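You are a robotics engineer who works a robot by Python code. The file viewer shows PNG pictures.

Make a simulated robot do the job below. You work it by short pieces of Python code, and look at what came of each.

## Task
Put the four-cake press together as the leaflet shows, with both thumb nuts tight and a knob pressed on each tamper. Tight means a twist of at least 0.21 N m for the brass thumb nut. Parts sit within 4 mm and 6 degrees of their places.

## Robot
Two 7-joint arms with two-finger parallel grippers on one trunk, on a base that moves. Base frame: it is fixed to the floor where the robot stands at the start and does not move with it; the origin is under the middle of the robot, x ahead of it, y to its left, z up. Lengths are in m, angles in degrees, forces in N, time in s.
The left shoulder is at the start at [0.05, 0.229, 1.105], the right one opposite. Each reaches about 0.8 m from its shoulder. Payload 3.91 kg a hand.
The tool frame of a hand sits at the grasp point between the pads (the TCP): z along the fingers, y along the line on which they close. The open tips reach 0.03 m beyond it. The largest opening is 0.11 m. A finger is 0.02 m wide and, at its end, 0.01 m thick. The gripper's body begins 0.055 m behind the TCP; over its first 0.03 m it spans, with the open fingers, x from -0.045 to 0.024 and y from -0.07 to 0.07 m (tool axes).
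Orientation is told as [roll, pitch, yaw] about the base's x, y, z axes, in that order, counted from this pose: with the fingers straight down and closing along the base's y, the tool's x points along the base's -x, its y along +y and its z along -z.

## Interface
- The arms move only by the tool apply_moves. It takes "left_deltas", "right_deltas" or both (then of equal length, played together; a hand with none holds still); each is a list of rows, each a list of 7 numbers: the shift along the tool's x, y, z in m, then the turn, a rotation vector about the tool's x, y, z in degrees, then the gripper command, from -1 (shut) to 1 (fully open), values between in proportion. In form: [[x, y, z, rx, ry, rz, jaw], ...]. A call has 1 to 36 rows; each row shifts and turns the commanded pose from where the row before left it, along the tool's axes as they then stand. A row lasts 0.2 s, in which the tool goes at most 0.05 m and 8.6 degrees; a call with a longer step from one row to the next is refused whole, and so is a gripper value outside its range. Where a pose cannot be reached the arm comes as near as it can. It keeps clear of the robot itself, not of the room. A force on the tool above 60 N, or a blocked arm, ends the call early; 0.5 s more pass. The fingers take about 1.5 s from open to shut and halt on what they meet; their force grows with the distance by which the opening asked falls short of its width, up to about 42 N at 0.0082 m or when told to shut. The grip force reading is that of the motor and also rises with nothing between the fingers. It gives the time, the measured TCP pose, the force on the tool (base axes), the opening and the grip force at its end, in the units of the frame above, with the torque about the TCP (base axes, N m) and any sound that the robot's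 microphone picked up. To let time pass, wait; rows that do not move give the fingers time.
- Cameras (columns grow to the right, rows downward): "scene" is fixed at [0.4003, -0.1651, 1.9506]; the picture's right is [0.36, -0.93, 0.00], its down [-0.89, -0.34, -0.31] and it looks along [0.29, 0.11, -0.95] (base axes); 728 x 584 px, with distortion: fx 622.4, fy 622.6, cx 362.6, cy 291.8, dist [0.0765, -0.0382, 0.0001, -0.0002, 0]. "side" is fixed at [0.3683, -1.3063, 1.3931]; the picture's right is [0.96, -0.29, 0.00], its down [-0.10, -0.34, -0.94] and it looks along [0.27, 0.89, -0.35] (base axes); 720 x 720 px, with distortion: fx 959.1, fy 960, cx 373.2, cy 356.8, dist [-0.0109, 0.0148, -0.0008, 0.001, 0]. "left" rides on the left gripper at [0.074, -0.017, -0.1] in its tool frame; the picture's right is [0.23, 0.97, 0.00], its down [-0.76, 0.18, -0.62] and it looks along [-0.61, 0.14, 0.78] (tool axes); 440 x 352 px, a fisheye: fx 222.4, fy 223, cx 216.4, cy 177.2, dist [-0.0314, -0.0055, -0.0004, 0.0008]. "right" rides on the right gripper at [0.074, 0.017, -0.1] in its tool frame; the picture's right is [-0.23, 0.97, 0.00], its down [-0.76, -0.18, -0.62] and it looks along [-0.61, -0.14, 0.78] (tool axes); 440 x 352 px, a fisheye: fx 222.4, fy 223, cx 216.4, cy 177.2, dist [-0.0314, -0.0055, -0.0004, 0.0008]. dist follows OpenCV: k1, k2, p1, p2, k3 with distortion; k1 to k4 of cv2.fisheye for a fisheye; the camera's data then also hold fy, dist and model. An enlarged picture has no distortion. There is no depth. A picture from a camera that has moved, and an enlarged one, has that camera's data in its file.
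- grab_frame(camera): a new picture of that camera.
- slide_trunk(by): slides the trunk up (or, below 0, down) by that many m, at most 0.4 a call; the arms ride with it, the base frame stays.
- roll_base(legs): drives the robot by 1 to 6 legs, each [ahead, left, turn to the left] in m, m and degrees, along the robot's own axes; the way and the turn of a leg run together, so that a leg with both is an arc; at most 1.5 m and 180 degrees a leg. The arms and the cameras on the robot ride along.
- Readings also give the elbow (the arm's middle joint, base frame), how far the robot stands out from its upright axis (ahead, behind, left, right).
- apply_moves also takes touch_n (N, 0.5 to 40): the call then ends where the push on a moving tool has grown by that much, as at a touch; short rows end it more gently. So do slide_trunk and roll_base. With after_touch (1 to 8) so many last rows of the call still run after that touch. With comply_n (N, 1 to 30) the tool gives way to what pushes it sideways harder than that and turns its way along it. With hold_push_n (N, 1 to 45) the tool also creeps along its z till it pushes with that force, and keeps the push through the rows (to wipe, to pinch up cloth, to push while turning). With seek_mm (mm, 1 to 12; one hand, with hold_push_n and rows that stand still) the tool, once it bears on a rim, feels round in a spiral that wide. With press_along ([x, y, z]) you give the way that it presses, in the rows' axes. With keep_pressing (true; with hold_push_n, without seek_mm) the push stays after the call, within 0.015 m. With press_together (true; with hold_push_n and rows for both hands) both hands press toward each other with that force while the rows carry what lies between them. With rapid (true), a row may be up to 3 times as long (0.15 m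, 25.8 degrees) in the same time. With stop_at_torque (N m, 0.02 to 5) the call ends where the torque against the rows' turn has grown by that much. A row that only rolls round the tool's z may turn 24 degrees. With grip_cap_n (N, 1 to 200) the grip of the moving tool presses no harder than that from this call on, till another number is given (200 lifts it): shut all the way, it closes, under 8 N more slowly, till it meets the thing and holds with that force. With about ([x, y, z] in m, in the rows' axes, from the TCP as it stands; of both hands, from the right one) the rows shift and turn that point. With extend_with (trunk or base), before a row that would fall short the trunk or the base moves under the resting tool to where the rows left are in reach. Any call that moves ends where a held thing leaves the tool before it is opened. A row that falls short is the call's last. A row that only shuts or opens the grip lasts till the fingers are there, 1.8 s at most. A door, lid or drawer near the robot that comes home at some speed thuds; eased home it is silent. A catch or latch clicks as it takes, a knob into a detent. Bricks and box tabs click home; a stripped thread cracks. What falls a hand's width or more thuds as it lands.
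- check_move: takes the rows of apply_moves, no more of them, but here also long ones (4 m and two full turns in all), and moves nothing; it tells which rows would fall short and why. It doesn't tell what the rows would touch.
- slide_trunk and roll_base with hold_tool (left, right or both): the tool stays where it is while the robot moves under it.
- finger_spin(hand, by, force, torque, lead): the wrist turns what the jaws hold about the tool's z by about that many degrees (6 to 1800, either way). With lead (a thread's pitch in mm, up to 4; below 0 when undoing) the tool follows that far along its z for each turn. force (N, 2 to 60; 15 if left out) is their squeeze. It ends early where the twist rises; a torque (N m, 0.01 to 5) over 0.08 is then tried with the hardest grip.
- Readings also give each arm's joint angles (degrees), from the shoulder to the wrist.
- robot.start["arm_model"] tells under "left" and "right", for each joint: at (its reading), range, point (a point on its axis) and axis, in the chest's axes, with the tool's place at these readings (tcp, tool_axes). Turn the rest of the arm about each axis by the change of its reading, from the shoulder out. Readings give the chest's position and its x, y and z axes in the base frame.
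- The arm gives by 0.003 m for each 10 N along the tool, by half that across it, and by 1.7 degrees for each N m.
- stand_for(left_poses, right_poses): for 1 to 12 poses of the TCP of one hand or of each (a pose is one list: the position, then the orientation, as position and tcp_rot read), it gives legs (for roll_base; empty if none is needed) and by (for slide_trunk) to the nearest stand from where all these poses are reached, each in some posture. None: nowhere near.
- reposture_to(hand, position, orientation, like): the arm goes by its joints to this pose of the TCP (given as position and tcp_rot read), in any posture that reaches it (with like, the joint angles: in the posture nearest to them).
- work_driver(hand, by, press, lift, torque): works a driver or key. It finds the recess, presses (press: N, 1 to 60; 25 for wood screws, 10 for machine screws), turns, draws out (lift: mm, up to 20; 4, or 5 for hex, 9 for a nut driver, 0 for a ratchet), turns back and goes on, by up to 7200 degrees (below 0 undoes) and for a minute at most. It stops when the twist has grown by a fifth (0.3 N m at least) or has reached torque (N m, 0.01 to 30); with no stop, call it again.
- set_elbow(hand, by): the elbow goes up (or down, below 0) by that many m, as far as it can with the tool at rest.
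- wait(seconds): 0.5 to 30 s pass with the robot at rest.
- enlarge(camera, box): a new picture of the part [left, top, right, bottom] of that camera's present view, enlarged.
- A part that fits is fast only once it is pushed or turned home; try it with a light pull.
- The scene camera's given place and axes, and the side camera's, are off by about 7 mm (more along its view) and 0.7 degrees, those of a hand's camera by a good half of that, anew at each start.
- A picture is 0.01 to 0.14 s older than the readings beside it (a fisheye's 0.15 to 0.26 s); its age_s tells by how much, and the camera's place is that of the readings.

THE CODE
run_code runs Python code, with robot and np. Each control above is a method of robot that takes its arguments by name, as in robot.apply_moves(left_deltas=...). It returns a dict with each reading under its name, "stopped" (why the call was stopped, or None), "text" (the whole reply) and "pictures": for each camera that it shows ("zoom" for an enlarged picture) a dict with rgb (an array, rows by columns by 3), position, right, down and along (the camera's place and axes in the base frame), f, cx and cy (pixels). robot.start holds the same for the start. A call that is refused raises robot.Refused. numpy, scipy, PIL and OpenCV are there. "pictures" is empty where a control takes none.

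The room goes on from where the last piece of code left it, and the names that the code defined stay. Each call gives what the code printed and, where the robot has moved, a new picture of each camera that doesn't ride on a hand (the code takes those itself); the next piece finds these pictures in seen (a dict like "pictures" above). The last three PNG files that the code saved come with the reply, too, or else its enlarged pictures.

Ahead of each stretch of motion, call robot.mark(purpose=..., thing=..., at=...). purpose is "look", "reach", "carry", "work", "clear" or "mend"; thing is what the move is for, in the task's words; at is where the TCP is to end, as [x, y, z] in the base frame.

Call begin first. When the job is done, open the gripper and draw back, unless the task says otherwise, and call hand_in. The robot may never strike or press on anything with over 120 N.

Request:
begin()

```text
The code runs in /workdir/runs/start0.
t: 0.0
left_position: [0.3951, 0.1312, 1.1291]
left_tcp_rot: [0.0, 0.1, 0.1]
left_wrist_force: [-0.9, 0.1, 0.6]
left_ft_torque: [-0.01, 0.01, -0.01]
left_grip_width: 0.11
left_grasp_force: 0.0
left_joint angles: [111.1, 35.0, -76.3, 101.3, -66.6, 110.8, -107.2]
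left_elbow: [0.296, 0.3914, 1.208]
right_position: [0.5013, -0.2391, 1.0608]
right_tcp_rot: [0.1, 0.0, 0.0]
right_wrist_force: [0.0, 0.2, -0.3]
right_ft_torque: [-0.01, 0.0, -0.03]
right_grip_width: 0.1101
right_grasp_force: 0.1
right_joint angles: [93.9, 41.6, -68.9, 86.1, -88.6, 113.8, -134.7]
right_elbow: [0.2922, -0.4232, 1.129]
trunk travel left (down, up): [-0.325, 0.178]
robot x, y, heading: [0.0014, 0.004, 0.1]
stands out: [0.548, 0.295, 0.456, 0.492]
chest position: [0.0002, 0.0003, 1.1047]
chest axes: [[1.0, 0.0, 0.0], [0.0, 1.0, 0.0], [0.0, 0.0, 1.0]]
at 0 s; pictures: scene, side
```

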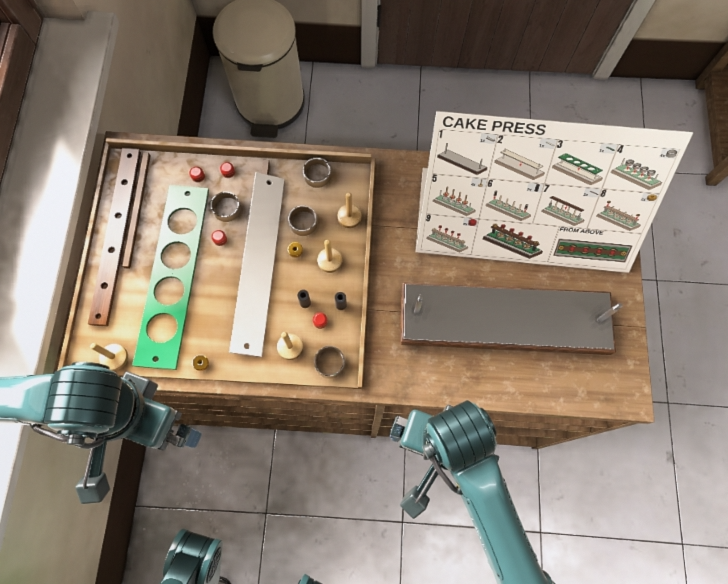

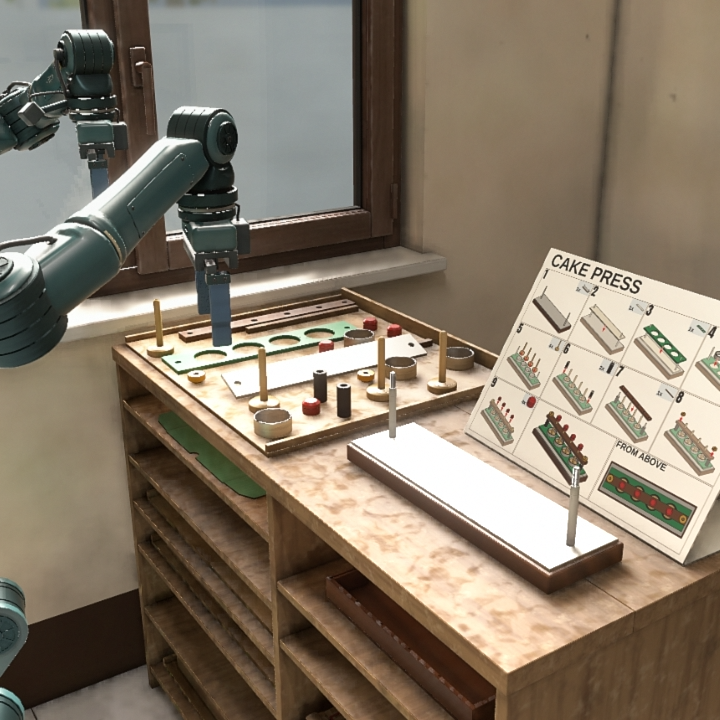

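```python
from PIL import Image
import cv2
print(robot.start.keys())
print(robot.start['arm_model'])
def sv(p,name): Image.fromarray(p['rgb']).save(name)
r=robot.enlarge(camera='scene',box=[410,100,700,280])
print(r.keys(), r['pictures'].keys()); z=r['pictures']['zoom']; print({k:v for k,v in z.items() if k!='rgb'}, z['rgb'].shape)
sv(z,'a.png')
r=robot.enlarge(camera='side',box=[460,240,720,570])
sv(r['pictures']['zoom'],'b.png')
```

```text
dict_keys(['stopped', 'text', 't', 'left_position', 'left_tcp_rot', 'left_wrist_force', 'left_ft_torque', 'left_grip_width', 'left_grasp_force', 'left_joint angles', 'left_elbow', 'right_position', 'right_tcp_rot', 'right_wrist_force', 'right_ft_torque', 'right_grip_width', 'right_grasp_force', 'right_joint angles', 'right_elbow', 'trunk travel left (down, up)', 'robot x, y, heading', 'stands out', 'chest position', 'chest axes', 'pictures', 'arm_model'])
{'left': {'at': [111.1, 34.98, -76.34, 101.27, -66.61, 110.77, -107.17], 'range': [[-66.0, 170.0], [-23.0, 147.0], [-147.0, 147.0], [2.0, 144.0], [-164.0, 164.0], [-115.0, 115.0], [-172.0, 172.0]], 'point': [[0.05, 0.1646, 0.0], [0.05, 0.229, 0.0], [0.1211, 0.2823, 0.0274], [0.2957, 0.3908, 0.0999], [0.3389, 0.3132, 0.1414], [0.3955, 0.1311, 0.2138], [0.3955, 0.1311, 0.1588]], 'axis': [[0.0, -1.0, 0.0], [-0.36, 0.0, 0.9329], [-0.7644, -0.5733, -0.295], [0.4761, -0.1934, -0.8578], [-0.277, 0.8928, -0.3551], [0.955, 0.2965, 0.0004], [-0.0006, 0.0004, 1.0]], 'slides': [False, False, False, False, False, False, False], 'tcp': [0.3956, 0.131, 0.0238], 'tool_axes': [[-1.0, -0.0013, -0.0006], [-0.0013, 1.0, -0.0004], [0.0006, -0.0004, -1.0]]}, 'right': {'at': [93.87, 41.63, -68.86, 86.05, -88.58, 113.83, -134.71], 'range': [[-66.0, 170.0], [-23.0, 147.0], [-147.0, 147.0], [2.0, 144.0], [-164.0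, 164.0], [-115.0, 115.0], [-172.0, 172.0]], 'point': [[0.05, -0.1646, 0.0], [0.05, -0.229, 0.0], [0.1194, -0.2908, 0.0047], [0.293, -0.421, 0.0237], [0.3689, -0.3729, 0.0629], [0.5003, -0.2403, 0.1453], [0.5003, -0.2403, 0.0903]], 'axis': [[0.0, -1.0, 0.0], [0.0674, 0.0, -0.9977], [0.7457, -0.6644, 0.0504], [-0.3019, -0.2695, 0.9144], [0.6439, 0.6497, 0.4041], [-0.7103, 0.7039, 0.0001], [0.0, 0.0001, -1.0]], 'slides': [False, False, False, False, False, False, False], 'tcp': [0.5003, -0.2403, -0.0447], 'tool_axes': [[-1.0, 0.0005, 0.0], [0.0005, 1.0, 0.0001], [0.0, 0.0001, -1.0]]}}
dict_keys(['stopped', 'text', '2.56 times; it has an f, cx and cy of its own', 'pictures']) dict_keys(['zoom'])
{'position': array([ 0.4003, -0.1651,  1.9506]), 'right': array([ 0.3567, -0.9342,  0.    ]), 'down': array([-0.8883, -0.3392, -0.3095]), 'along': array([ 0.2891,  0.1104, -0.9509]), 'f': 1594.2, 'cx': -120.7, 'cy': 549.1, 'age_s': 0.034} (581, 728, 3)
at 0 s; pictures: a.png, b.png
```

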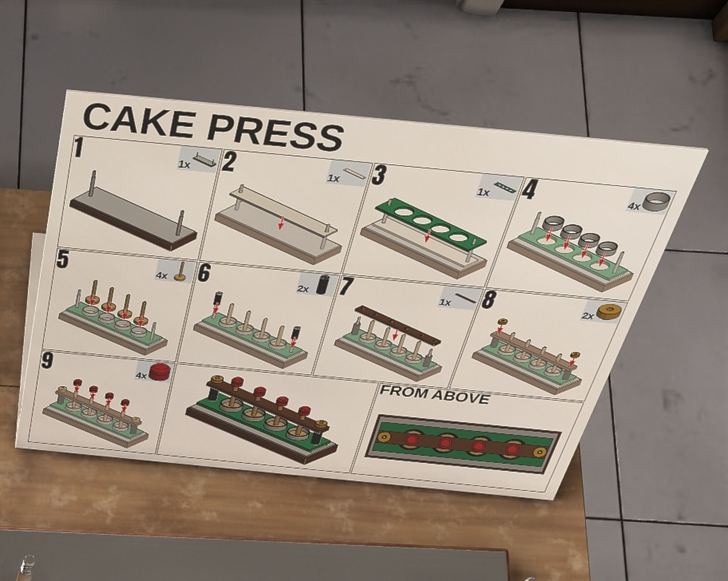

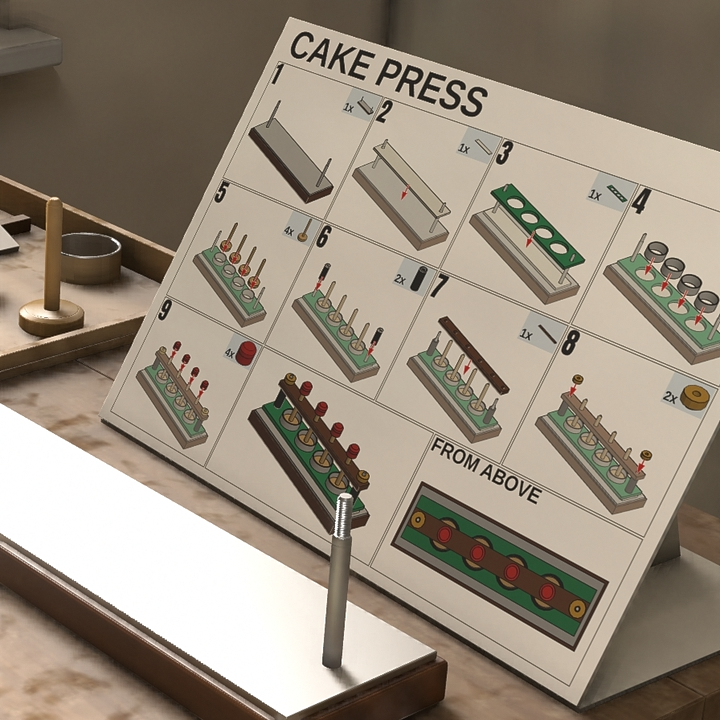

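```python
def zoom(cam,box,name=None):
    z=robot.enlarge(camera=cam,box=list(map(int,box)))['pictures']['zoom']
    if name: sv(z,name)
    return z
a=zoom('scene',[425,120,560,215],'a.png');b=zoom('scene',[550,130,690,230],'b.png');c=zoom('scene',[420,190,640,275],'c.png')
```

```text
at 0 s; pictures: a.png, b.png, c.png
```

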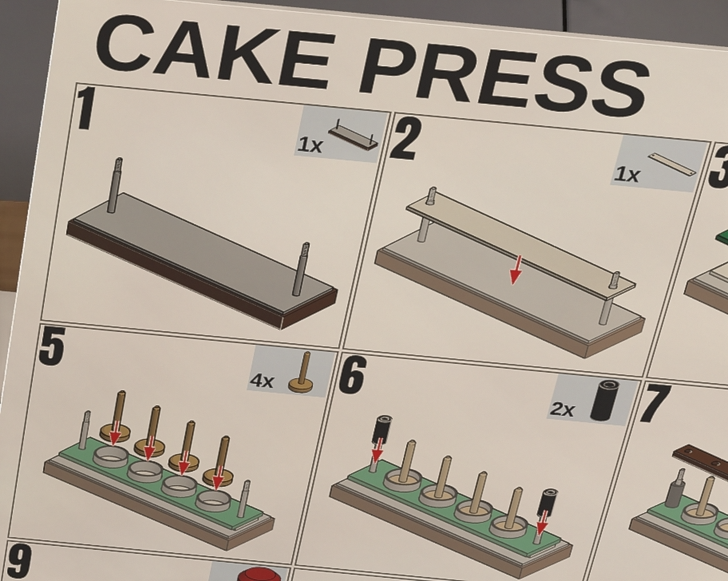

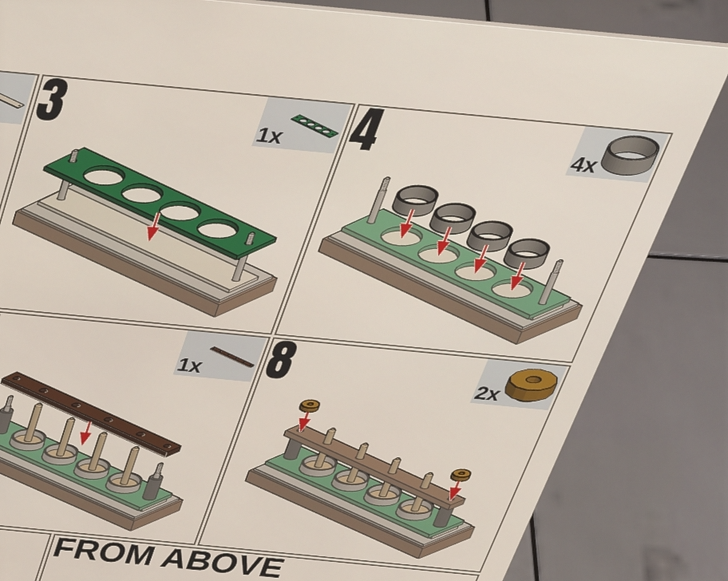

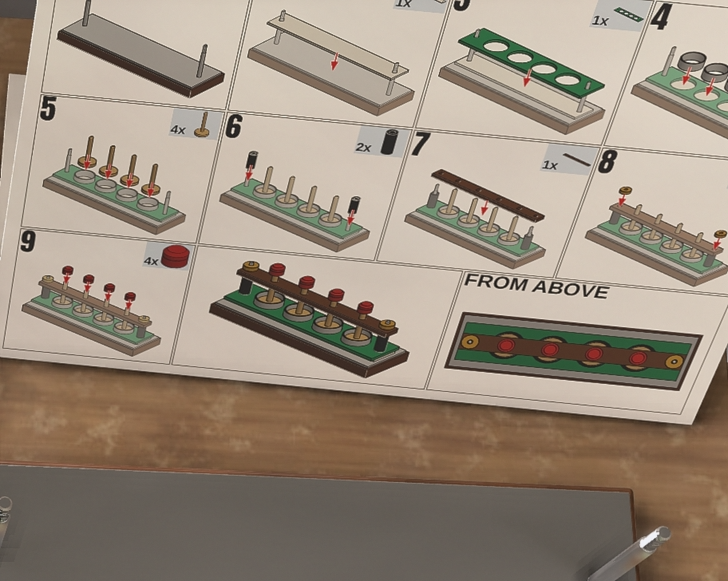

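```python
a=zoom('scene',[60,125,390,395],'a.png');b=zoom('side',[120,270,500,470],'b.png');c=zoom('scene',[390,260,640,370],'c.png')
```

```text
at 0 s; pictures: a.png, b.png, c.png
```

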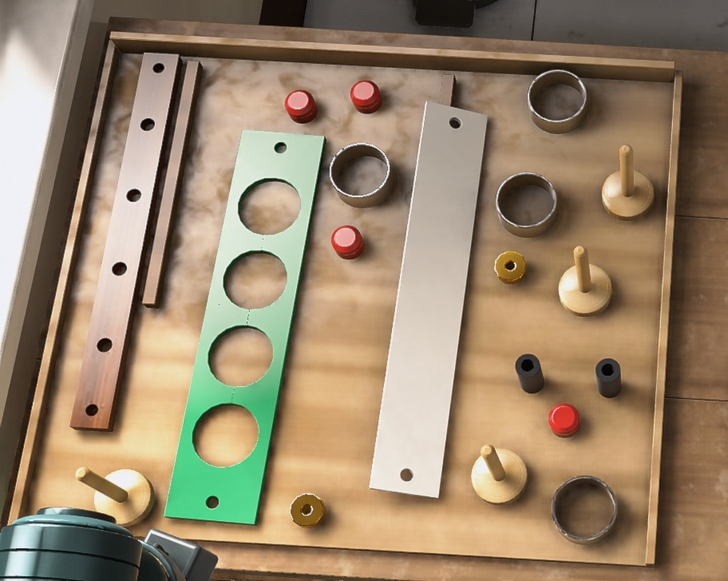

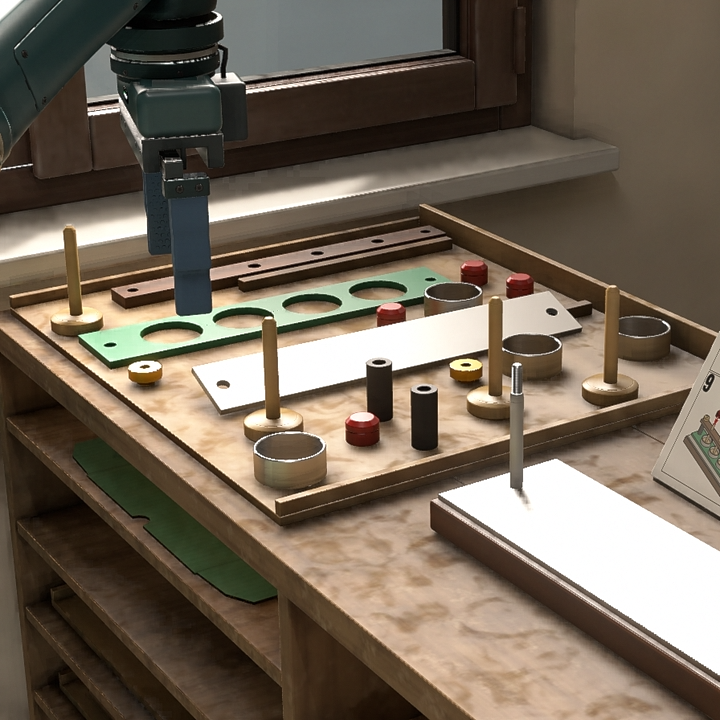

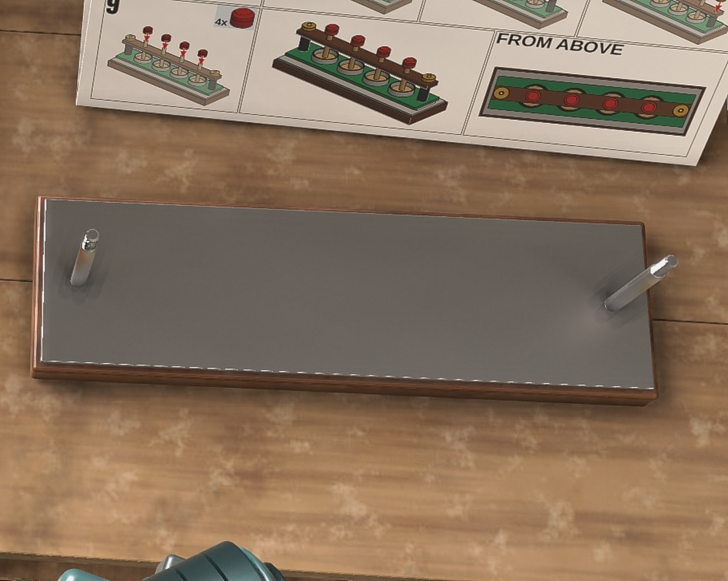

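```python
a=zoom('side',[130,300,290,400],'a.png');b=zoom('side',[270,280,430,380],'b.png');c=zoom('side',[215,340,375,450],'c.png')
```

```text
at 0 s; pictures: a.png, b.png, c.png
```

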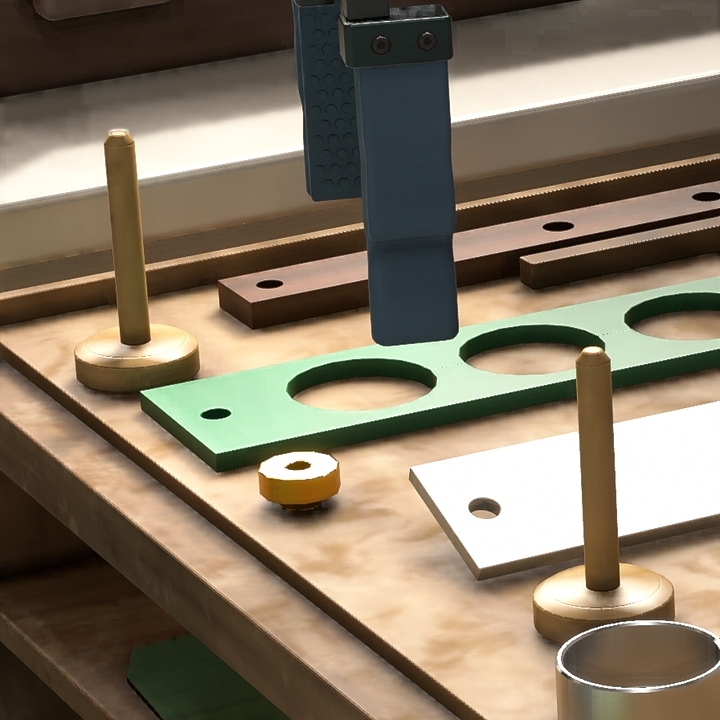

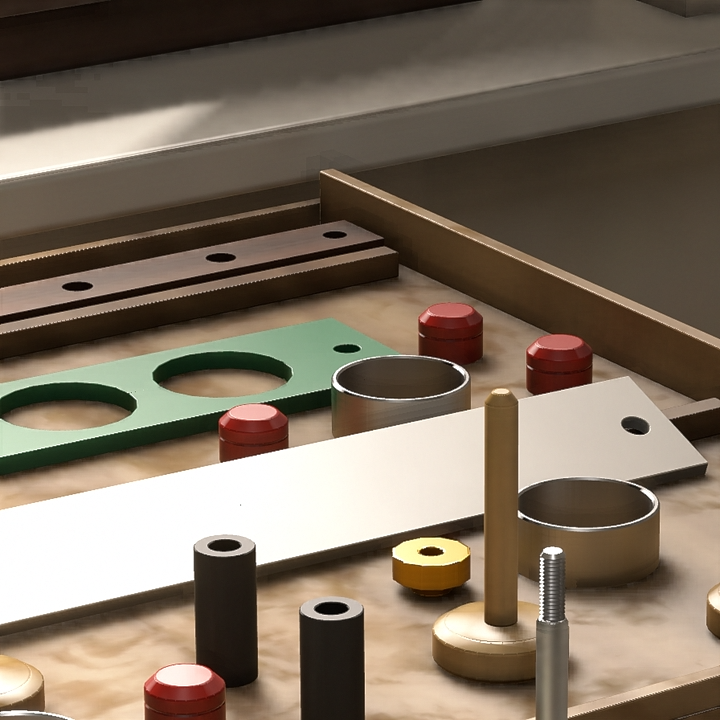

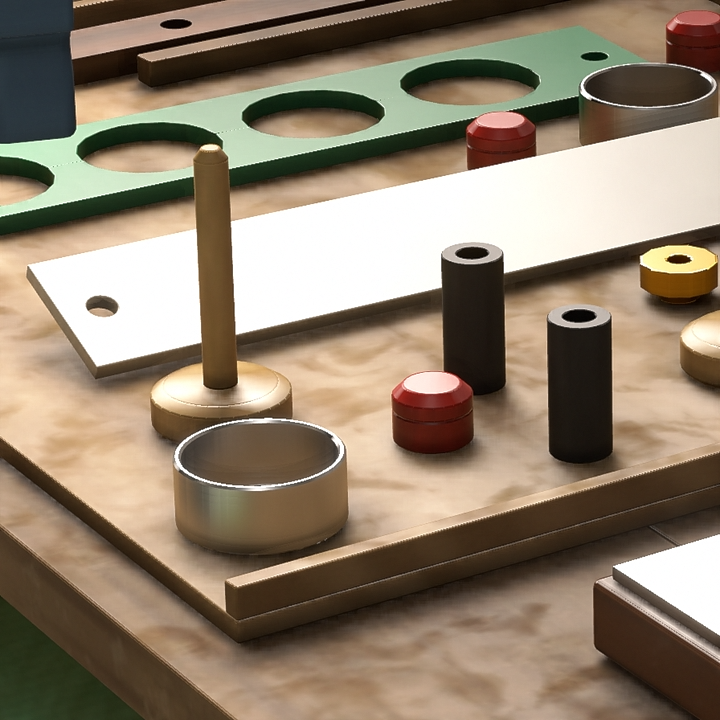

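```python
for c,n in (('left','a.png'),('right','b.png')):
    r=robot.grab_frame(camera=c); p=r['pictures'][c]; print({k:v for k,v in p.items() if k!='rgb'}); 
    Image.fromarray(p['rgb']).resize((880,704),Image.LANCZOS).save(n)
c=zoom('side',[340,320,500,450],'c.png')
print({k:v for k,v in robot.start['pictures']['scene'].items() if k!='rgb'})
print({k:v for k,v in robot.start['pictures']['side'].items() if k!='rgb'})
```

```text
{'position': array([0.3226, 0.1134, 1.2289]), 'right': array([-0.2284,  0.9735,  0.0015]), 'down': array([0.7603, 0.1774, 0.6248]), 'along': array([ 0.608 ,  0.1438, -0.7808]), 'f': 222.4, 'cx': 216.4, 'cy': 177.2, 'fy': 223.0, 'dist': array([-0.0314, -0.0055, -0.0004,  0.0008]), 'model': 'fisheye', 'age_s': 0.213}
{'position': array([ 0.4257, -0.223 ,  1.1601]), 'right': array([2.290e-01, 9.734e-01, 3.000e-04]), 'down': array([ 0.7604, -0.179 ,  0.6243]), 'along': array([ 0.6077, -0.1427, -0.7812]), 'f': 222.4, 'cx': 216.4, 'cy': 177.2, 'fy': 223.0, 'dist': array([-0.0314, -0.0055, -0.0004,  0.0008]), 'model': 'fisheye', 'age_s': 0.189}
{'position': array([ 0.4003, -0.1651,  1.9506]), 'right': array([ 0.3567, -0.9342,  0.    ]), 'down': array([-0.8883, -0.3392, -0.3095]), 'along': array([ 0.2891,  0.1104, -0.9509]), 'f': 622.4, 'cx': 362.6, 'cy': 291.8, 'fy': 622.6, 'dist': array([ 0.0765, -0.0382,  0.0001, -0.0002,  0.    ]), 'model': 'radial', 'age_s': 0.034}
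{'position': array([ 0.3683, -1.3063,  1.3931]), 'right': array([ 0.9562, -0.2929,  0.    ]), 'down': array([-0.1033, -0.3373, -0.9357]), 'along': array([ 0.274 ,  0.8947, -0.3527]), 'f': 959.1, 'cx': 373.2, 'cy': 356.8, 'fy': 960.0, 'dist': array([-0.0109,  0.0148, -0.0008,  0.001 ,  0.    ]), 'model': 'radial', 'age_s': 0.027}
at 0 s; pictures: a.png, b.png, c.png
```

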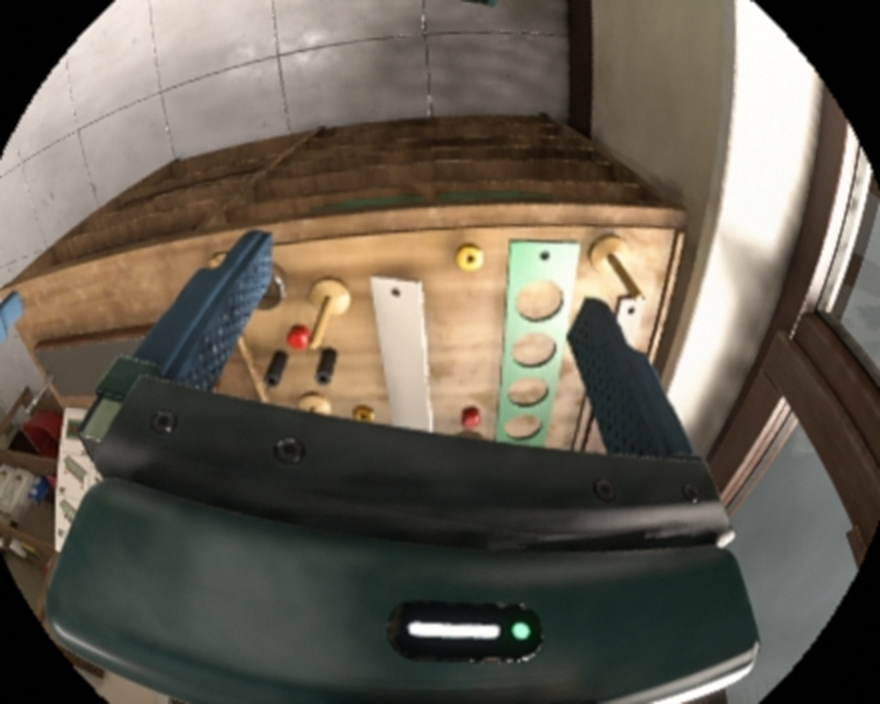

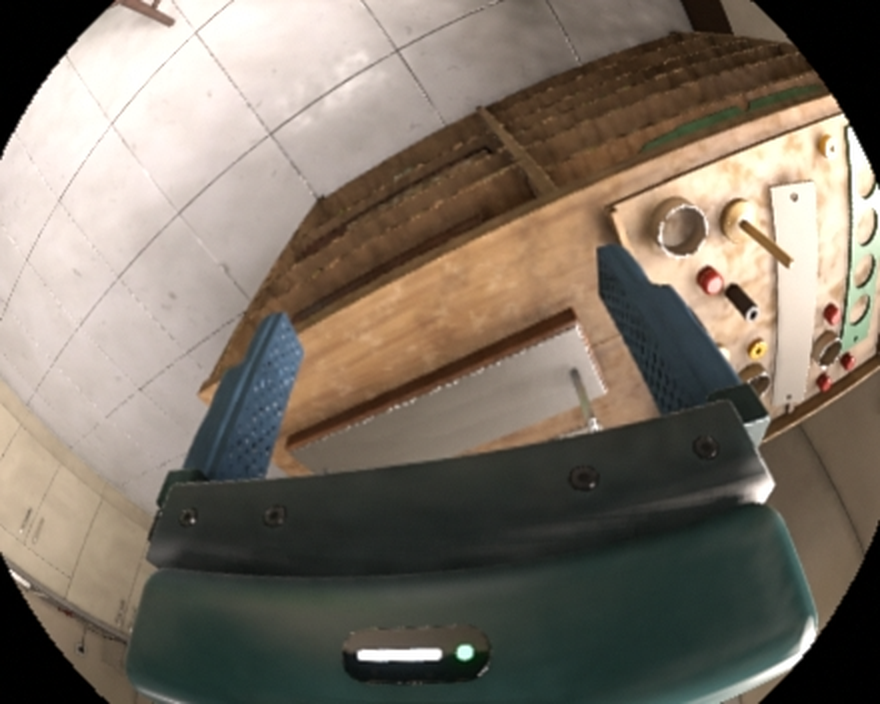

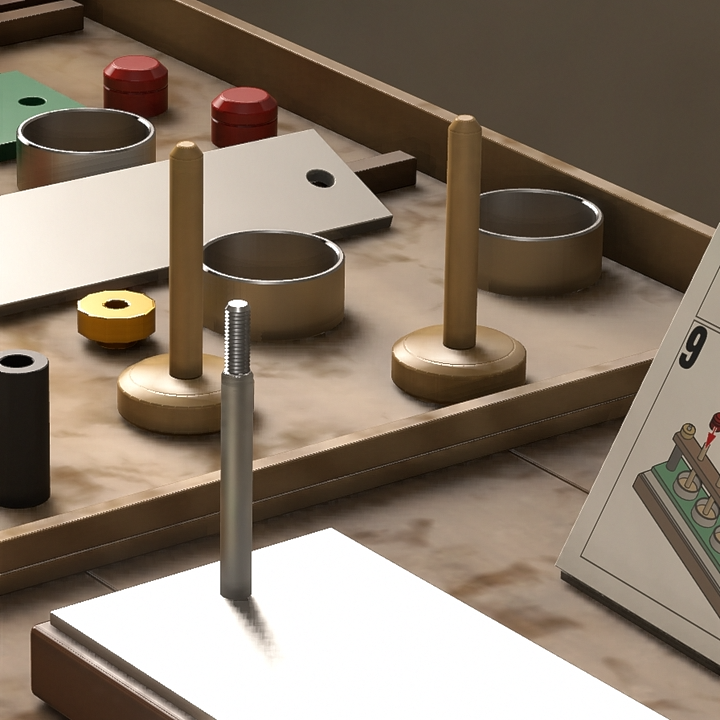

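```python
from scipy.spatial.transform import Rotation as Rot
from scipy.optimize import least_squares
np.set_printoptions(precision=4,suppress=True,linewidth=160)
def camR(p):
    M=np.array([p['right'],p['down'],p['along']],float).T
    u,s,vt=np.linalg.svd(M); return u@vt
def nrm(p,uv):
    uv=np.array(uv,float).reshape(-1,1,2)
    K=np.array([[p['f'],0,p['cx']],[0,p.get('fy',p['f']),p['cy']],[0,0,1]])
    if p.get('model')=='fisheye': n=cv2.fisheye.undistortPoints(uv,K,np.array(p['dist'],float))
    elif p.get('model')=='radial': n=cv2.undistortPoints(uv,K,np.array(p['dist'],float))
    else: n=(uv-[p['cx'],p['cy']])/p['f']
    return n.reshape(-1,2)
def ray(p,uv):
    n=nrm(p,uv)[0]; d=camR(p)@np.array([n[0],n[1],1]); return np.array(p['position'],float),d/np.linalg.norm(d)
def tri(rays):
    A=np.zeros((3,3));b=np.zeros(3)
    for o,d in rays:
        M=np.eye(3)-np.outer(d,d);A+=M;b+=M@o
    X=np.linalg.solve(A,b)
    return X,[np.linalg.norm(np.cross(X-o,d)) for o,d in rays]
def proj(p,X):
    X=np.array(X,float).reshape(-1,3); c=(X-p['position'])@camR(p)
    K=np.array([[p['f'],0,p['cx']],[0,p.get('fy',p['f']),p['cy']],[0,0,1]])
    if p.get('model')=='fisheye': return cv2.fisheye.projectPoints(c.reshape(-1,1,3),np.zeros(3),np.zeros(3),K,np.array(p['dist'],float))[0].reshape(-1,2)
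    if p.get('model')=='radial': return cv2.projectPoints(c,np.zeros(3),np.zeros(3),K,np.array(p['dist'],float))[0].reshape(-1,2)
    return c[:,:2]/c[:,2:]*p['f']+[p['cx'],p['cy']]
def onz(p,uv,z):
    o,d=ray(p,uv); return o+d*(z-o[2])/d[2]
S1=zoom('scene',[60,125,390,395]);D1=zoom('side',[120,270,500,470]);S2=zoom('scene',[390,260,640,370]);D2=zoom('side',[460,240,720,570])
pairs={'bar0':((91.5,410),(133,289)),'bar5':((158,68),(426,231)),
'g0':((212.5,502),(110,344)),'g1':((280,147.5),(430,279)),
'l0':((406,475),(223,383)),'l1':((455,123),(552,312)),
't1':((81,472),(69,227)),'t2':((488,450),(269,320)),'t3':((580,251),(496,299)),'t4':((626,150),(612,288)),
's1':((527,366),(379,361)),'s2':((608,370),(424,388)),'n1':((307,509),(144,367)),'n2':((510,265),(466,363)),
'k1':((563,417),(362,417)),'k2':((346,238),(391,306)),'k3':((299,101),(474,263)),'k4':((365,92),(520,277)),
'r1':((584,507),(290,446)),'r2':((526,199),(532,344)),'r3':((557,96),(642,326)),'r4':((360,169),(453,291))}
P0={}
for k,(a,b) in pairs.items():
    X,e=tri([ray(S1,a),ray(D1,b)]);P0[k]=X;print(k,X,np.round(e,4))
X,e=tri([ray(S2,(92,236)),ray(D1,(516,365))]);P0['pL']=X;print(X,e)
X,e=tri([ray(S2,(672,261)),ray(D2,(345,496))]);P0['pR']=X;print(X,e)
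X,e=tri([ray(S2,(78,280)),ray(D1,(516,486))]);P0['pLb']=X;print(X,e)
X,e=tri([ray(S2,(611,305)),ray(D2,(332,663))]);P0['pRb']=X;print(X,e)
```

```text
bar0 [0.5316 0.4195 0.8007] [0.0055 0.0055]
bar5 [0.8616 0.5255 0.7978] [0.006 0.006]
g0 [0.4948 0.2832 0.7965] [0.0046 0.0046]
g1 [0.8266 0.3792 0.7941] [0.0048 0.0048]
l0 [0.5751 0.1327 0.8067] [0.0041 0.0041]
l1 [0.9067 0.2313 0.8011] [0.0045 0.0045]
t1 [0.4718 0.3576 0.889 ] [0.0045 0.0045]
t2 [0.6049 0.058  0.8873] [0.0032 0.0032]
t3 [0.7948 0.0532 0.8865] [0.0038 0.0038]
t4 [0.8977 0.0512 0.8863] [0.0035 0.0035]
s1 [0.6964 0.0661 0.8377] [0.0041 0.0041]
s2 [ 0.7176 -0.0009  0.8373] [0.0034 0.0034]
n1 [0.517  0.2017 0.8022] [0.0035 0.0035]
n2 [0.7899 0.1254 0.8026] [0.0039 0.0039]
k1 [0.6716 0.0247 0.8072] [0.0036 0.0036]
k2 [0.7596 0.2756 0.8077] [0.0045 0.0045]
k3 [0.8729 0.3777 0.8071] [0.0049 0.0049]
k4 [0.9043 0.3231 0.8065] [0.0049 0.0049]
r1 [ 0.6026 -0.023   0.8111] [0.0034 0.0034]
r2 [0.8543 0.1353 0.8095] [0.0044 0.0044]
r3 [0.965  0.1489 0.8093] [0.0052 0.0052]
r4 [0.8264 0.2919 0.8106] [0.004 0.004]
[ 0.7489 -0.1437  0.9077] [np.float64(0.002778954276213084), np.float64(0.0027789542762133817)]
[ 0.8561 -0.4702  0.9072] [np.float64(0.0018038131644748322), np.float64(0.0018038131644749792)]
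[ 0.7498 -0.143   0.8105] [np.float64(0.002826388990928945), np.float64(0.002826388990929155)]
[ 0.8564 -0.4694  0.8093] [np.float64(0.0025284221627547426), np.float64(0.0025284221627548207)]
at 0 s; pictures: 017_zoom.png, 018_zoom.png, 019_zoom.png
```

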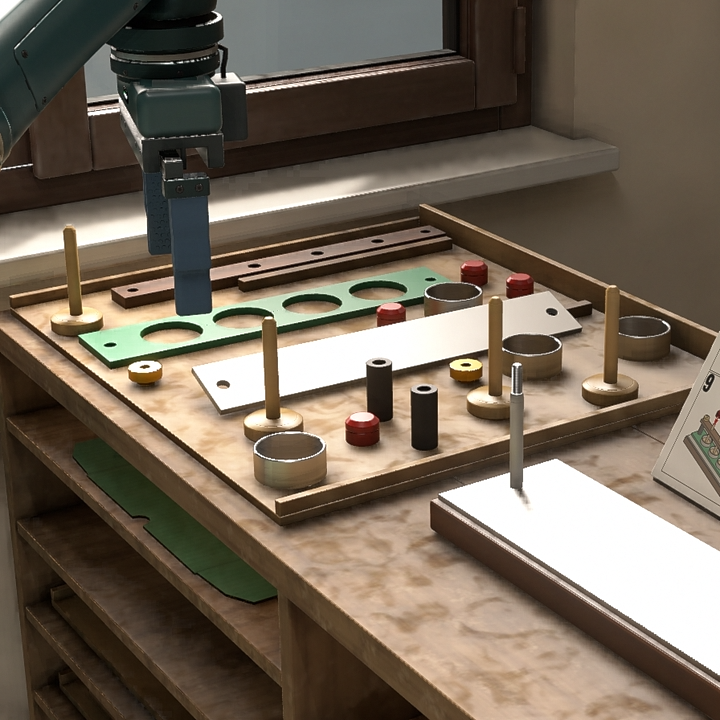

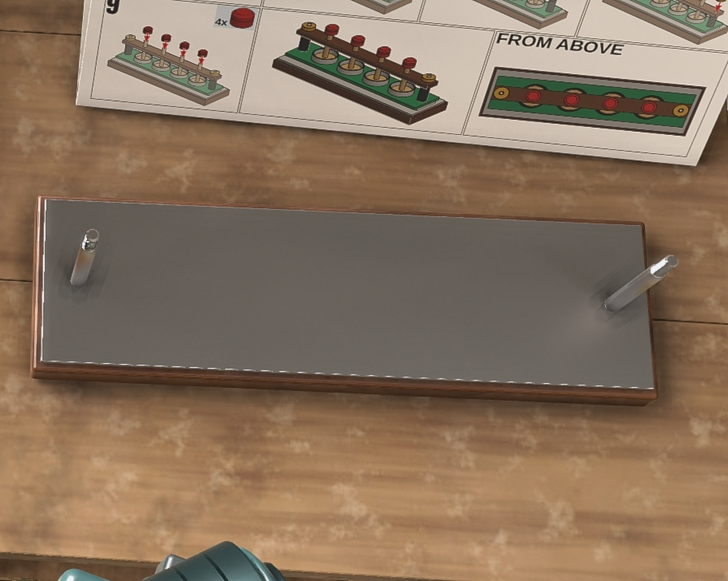

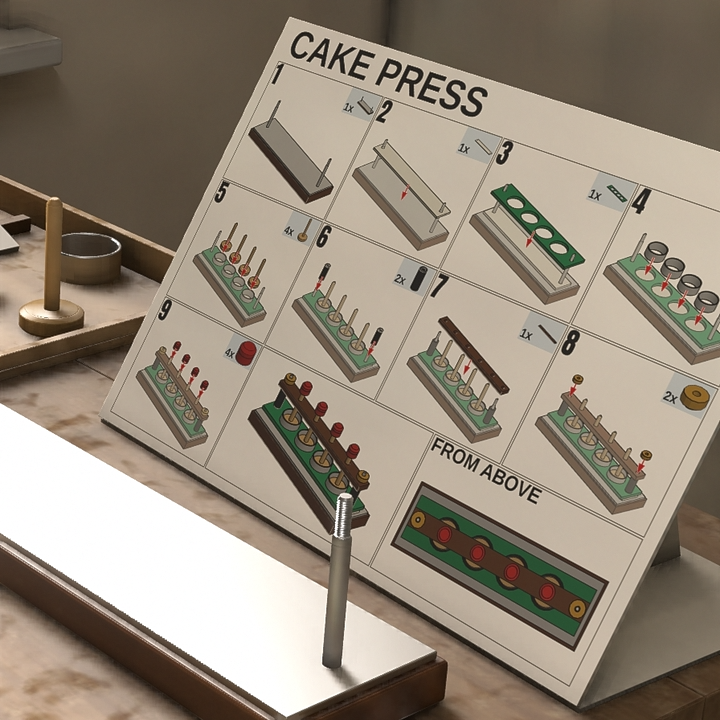

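```python
SC=robot.start['pictures']['scene'];SD=robot.start['pictures']['side']
L0=robot.grab_frame(camera='left')['pictures']['left'];R0=robot.grab_frame(camera='right')['pictures']['right']
a=zoom('left',[170,0,310,80],'a.png');b=zoom('side',[0,480,240,720],'b.png');c=zoom('scene',[100,430,400,584],'c.png')
for uv in [(652,421),(375,403),(640,258),(105,132),(420,150)]:
    print(uv,onz(SC,uv,0.783))
for uv in [(508,676),(112,346),(272,484)]:
    print(uv,onz(SD,uv,0.783))
for z in (0,0.1,0.2,0.3,0.4): print(z,onz(L0,(240,2),z))
for h,pos in (('left',[0.965,0.149,0.815]),('right',[0.965,0.149,0.815]),('left',[0.697,0.472,0.82]),('left',[0.856,-0.47,0.9])):
    r=robot.stand_for(**{h+'_poses':[pos+[0,0,17]]}); print(h,pos,r['text'])
```

```text
(652, 421) [ 0.7123 -0.6097  0.783 ]
(375, 403) [ 0.5604 -0.1287  0.783 ]
(640, 258) [ 1.0172 -0.5179  0.783 ]
(105, 132) [0.8931 0.6066 0.783 ]
(420, 150) [ 1.0941 -0.0305  0.783 ]
(508, 676) [ 0.7118 -0.6257  0.783 ]
(112, 346) [0.394  0.4377 0.783 ]
(272, 484) [ 0.5722 -0.1792  0.783 ]
0 [0.1356 0.1956 0.    ]
0.1 [0.1508 0.1889 0.1   ]
0.2 [0.166  0.1822 0.2   ]
0.3 [0.1812 0.1756 0.3   ]
0.4 [0.1965 0.1689 0.4   ]
left [0.965, 0.149, 0.815] legs: [[0.225, -0.075, 0.0], [0.0, 0.0, -60.0]]
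by: -0.1
right [0.965, 0.149, 0.815] legs: [[0.225, -0.075, 0.0], [0.0, 0.0, 90.0]]
by: -0.1
left [0.697, 0.472, 0.82] legs: [[0.15, 0.075, 0.0], [0.0, 0.0, -15.0]]
by: 0.0
left [0.856, -0.47, 0.9] legs: [[0.3, -0.375, 0.0], [0.0, 0.0, -30.0]]
by: 0.0
at 0 s; pictures: scene, side, a.png, b.png, c.png
```

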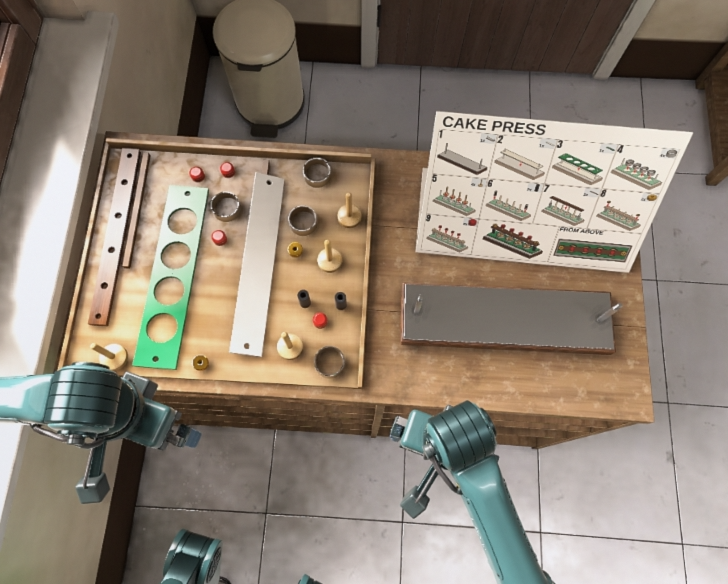

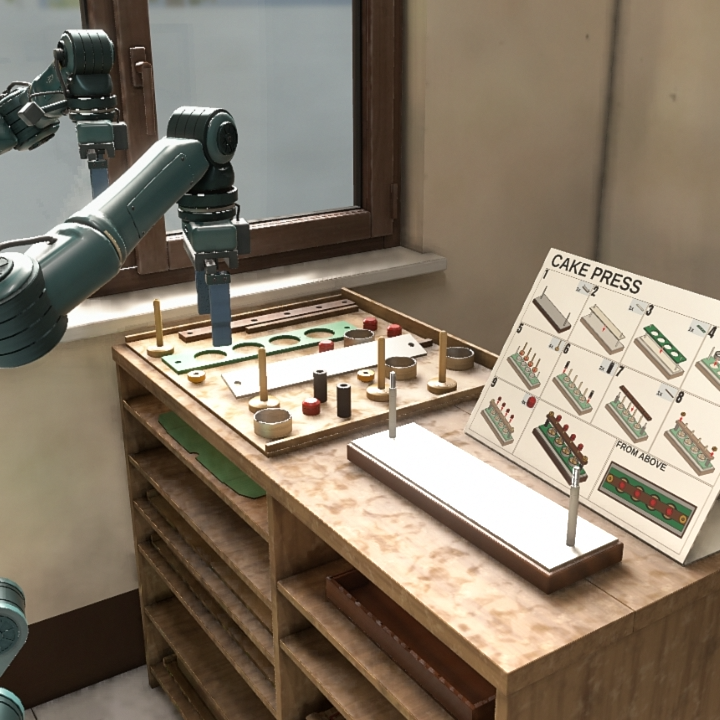

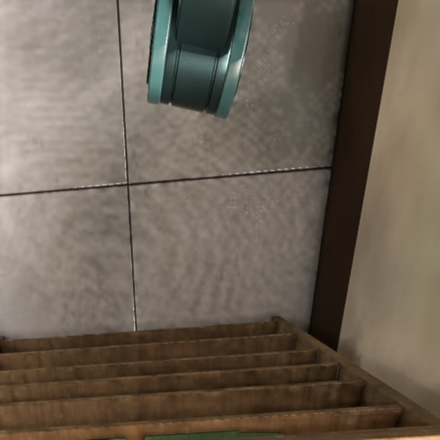

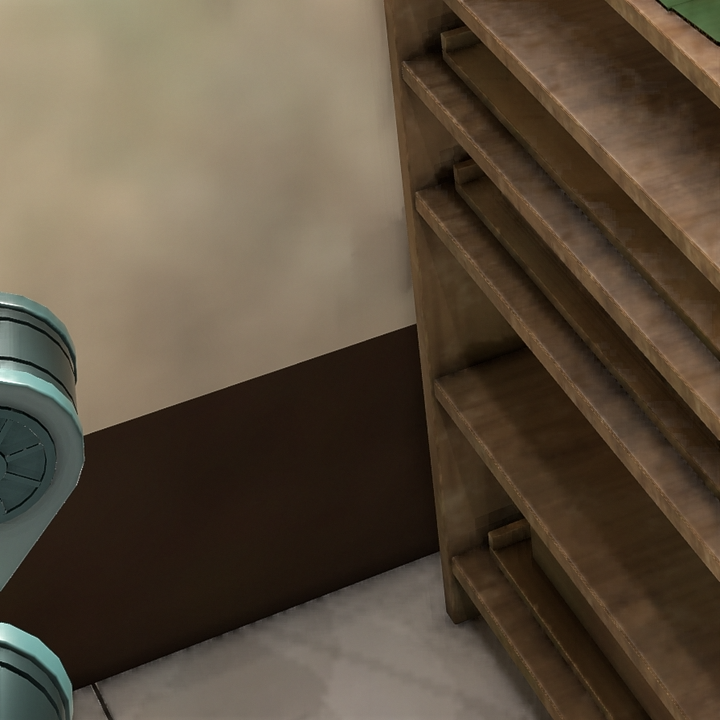

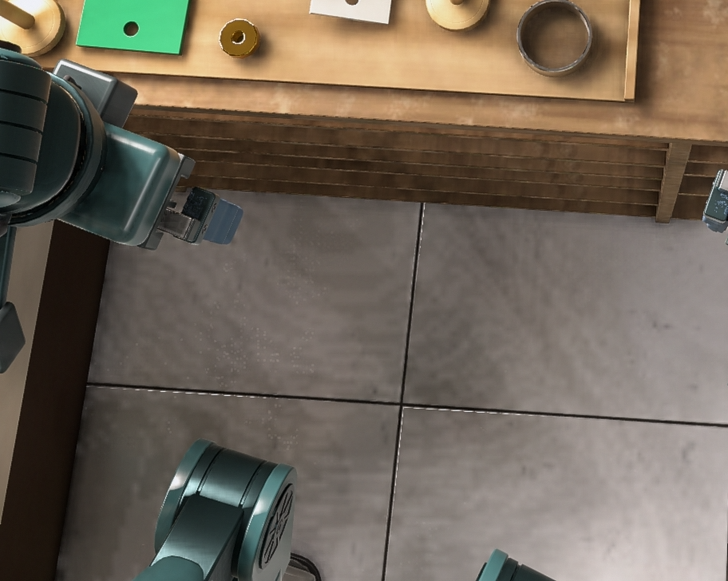

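```python
TH=np.radians(17.0)
U=np.array([np.cos(TH),np.sin(TH),0]);V=np.array([-np.sin(TH),np.cos(TH),0]);Z=np.array([0,0,1.])
def uv(X): X=np.array(X); return np.array([X@U,X@V,X[2]])
def xy(u,v,z): return u*U+v*V+z*Z
print(tri([ray(c,(250,452)),ray(b,(60,400))]))
print(tri([ray(c,(245,460)),ray(a,(192,108))]))
for k,X in P0.items(): print(k,uv(X))
def probe(h,pts,yaw=17):
    r=robot.stand_for(**{h+'_poses':[list(map(float,xy(*p)))+[0,0,yaw] for p in pts]})
    return r['text']
for u in (0.85,0.9,0.95,1.0,1.05,1.1,1.15):
    t=probe('left',[(u,-0.3,0.82)]);print(u,t.replace('\n',' '))
print(probe('left',[(0.966,-0.139,0.82),(0.681,-0.699,0.92),(0.72,0.25,0.82)]))
print(probe('left',[(0.966,-0.139,0.82),(0.681,-0.699,0.92),(0.72,0.25,0.82),(0.569,-0.198,0.82)]))
print(probe('right',[(0.966,-0.139,0.82),(0.681,-0.699,0.92),(0.72,0.25,0.82)]))
```

```text
(array([0.1992, 0.1409, 0.4356]), [np.float64(0.0008062257192603329), np.float64(0.0008062257192603615)])
(array([0.1889, 0.1525, 0.3824]), [np.float64(0.004069335490647155), np.float64(0.00406933549064715)])
bar0 [0.631  0.2457 0.8007]
bar5 [0.9776 0.2507 0.7978]
g0 [0.556  0.1261 0.7965]
g1 [0.9014 0.121  0.7941]
l0 [ 0.5888 -0.0412  0.8067]
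l1 [ 0.9347 -0.0439  0.8011]
t1 [0.5557 0.2041 0.889 ]
t2 [ 0.5954 -0.1214  0.8873]
t3 [ 0.7757 -0.1815  0.8865]
t4 [ 0.8735 -0.2135  0.8863]
s1 [ 0.6853 -0.1404  0.8377]
s2 [ 0.686  -0.2107  0.8373]
n1 [0.5534 0.0418 0.8022]
n2 [ 0.7921 -0.111   0.8026]
k1 [ 0.6495 -0.1728  0.8072]
k2 [0.807  0.0415 0.8077]
k3 [0.9451 0.106  0.8071]
k4 [0.9593 0.0446 0.8065]
r1 [ 0.5696 -0.1982  0.8111]
r2 [ 0.8565 -0.1204  0.8095]
r3 [ 0.9663 -0.1397  0.8093]
r4 [0.8756 0.0375 0.8106]
pL [ 0.6742 -0.3564  0.9077]
pR [ 0.6812 -0.7     0.9072]
pLb [ 0.6752 -0.356   0.8105]
pRb [ 0.6818 -0.6992  0.8093]
0.85 legs: [[0.225, -0.075, 0.0], [0.0, 0.0, -60.0]] by: 0.0
0.9 legs: [[0.225, -0.075, 0.0], [0.0, 0.0, -60.0]] by: -0.1
0.95 legs: [[0.225, -0.075, 0.0], [0.0, 0.0, -60.0]] by: -0.1
1.0 legs: None by: None
1.05 legs: None by: None
1.1 legs: None by: None
1.15 legs: None by: None
legs: [[0.225, -0.15, 0.0], [0.0, 0.0, -60.0]]
by: 0.0
legs: None
by: None
legs: [[0.225, -0.15, 0.0], [0.0, 0.0, 90.0]]
by: 0.0
at 0 s; pictures: scene, side
```

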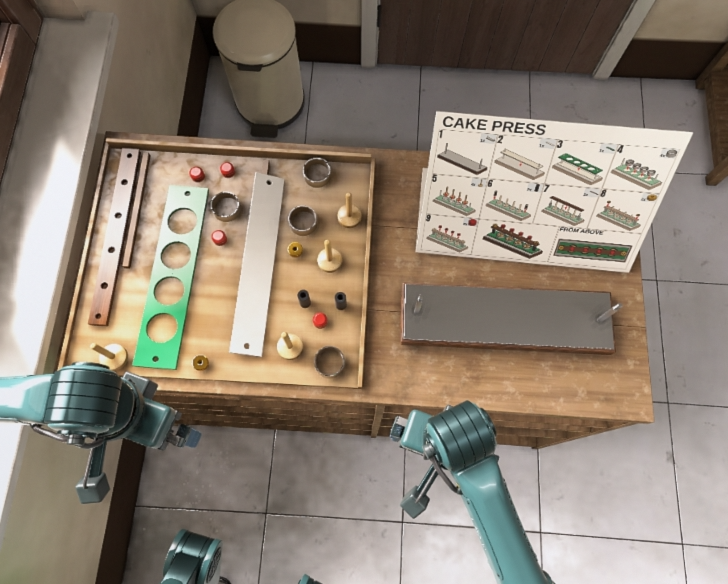

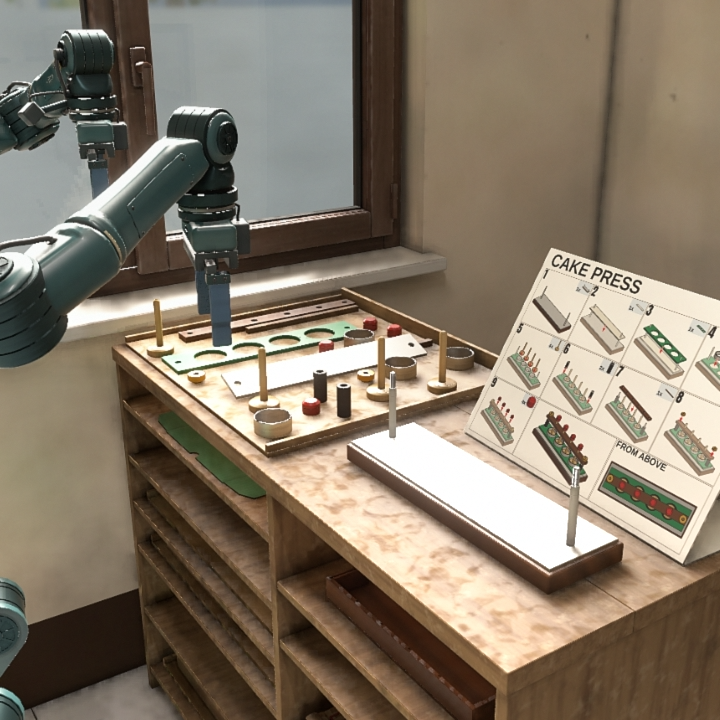

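```python
print({k:v for k,v in a.items() if k!='rgb'},a['rgb'].shape)
from PIL import ImageDraw
FULL={'scene':SC,'side':SD,'left':L0,'right':R0}
SIZE={'scene':(728,584),'side':(720,720),'left':(440,352),'right':(440,352)}
def zat(cam,X,mag=6,full=None):
    p=full or FULL[cam]; c=proj(p,X)[0]; W,H=SIZE[cam]
    w=W/mag/2; h=H/mag/2
    if cam in('left','right'): h=w
    x0=min(max(c[0]-w,0),W-2*w); y0=min(max(c[1]-h,0),H-2*h)
    return zoom(cam,[round(x0),round(y0),round(x0+2*w),round(y0+2*h)])
def crop(p,c,half=60,scale=2):
    c=np.round(c).astype(int); im=Image.fromarray(p['rgb']).crop((c[0]-half,c[1]-half,c[0]+half,c[1]+half)).resize((2*half*scale,)*2,Image.BICUBIC)
    return im,c-half
def mosaic(ims,cols,name):
    w=max(i.size[0] for i in ims);h=max(i.size[1] for i in ims);rows=(len(ims)+cols-1)//cols
    M=Image.new('RGB',(w*cols,h*rows))
    for i,im in enumerate(ims): M.paste(im,((i%cols)*w,(i//cols)*h))
    M.save(name)
for i in range(1,5): P0['bar%d'%i]=P0['bar0']+(P0['bar5']-P0['bar0'])*[0,0.174,0.39,0.61,0.826][i]
Z0={}
for k,X in P0.items():
    for cam in('scene','side'): Z0[k,cam]=zat(cam,X)
for cam,n in(('scene','a.png'),('side','b.png')):
    ims=[]
    for k in P0:
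        if k[0]=='r': continue
        p=Z0[k,cam]; im,o=crop(p,proj(p,P0[k])[0],55 if cam=='scene' else 55,2); ImageDraw.Draw(im).text((2,2),k,fill='cyan'); ims.append(im)
    mosaic(ims,6,n)
```

```text
{'position': array([0.3226, 0.1134, 1.2289]), 'right': array([-0.2284,  0.9735,  0.0015]), 'down': array([0.7603, 0.1774, 0.6248]), 'along': array([ 0.608 ,  0.1438, -0.7808]), 'f': 484.1, 'cx': 137.6, 'cy': 619.2, 'age_s': 0.213} (440, 440, 3)
at 0 s; pictures: a.png, b.png
```

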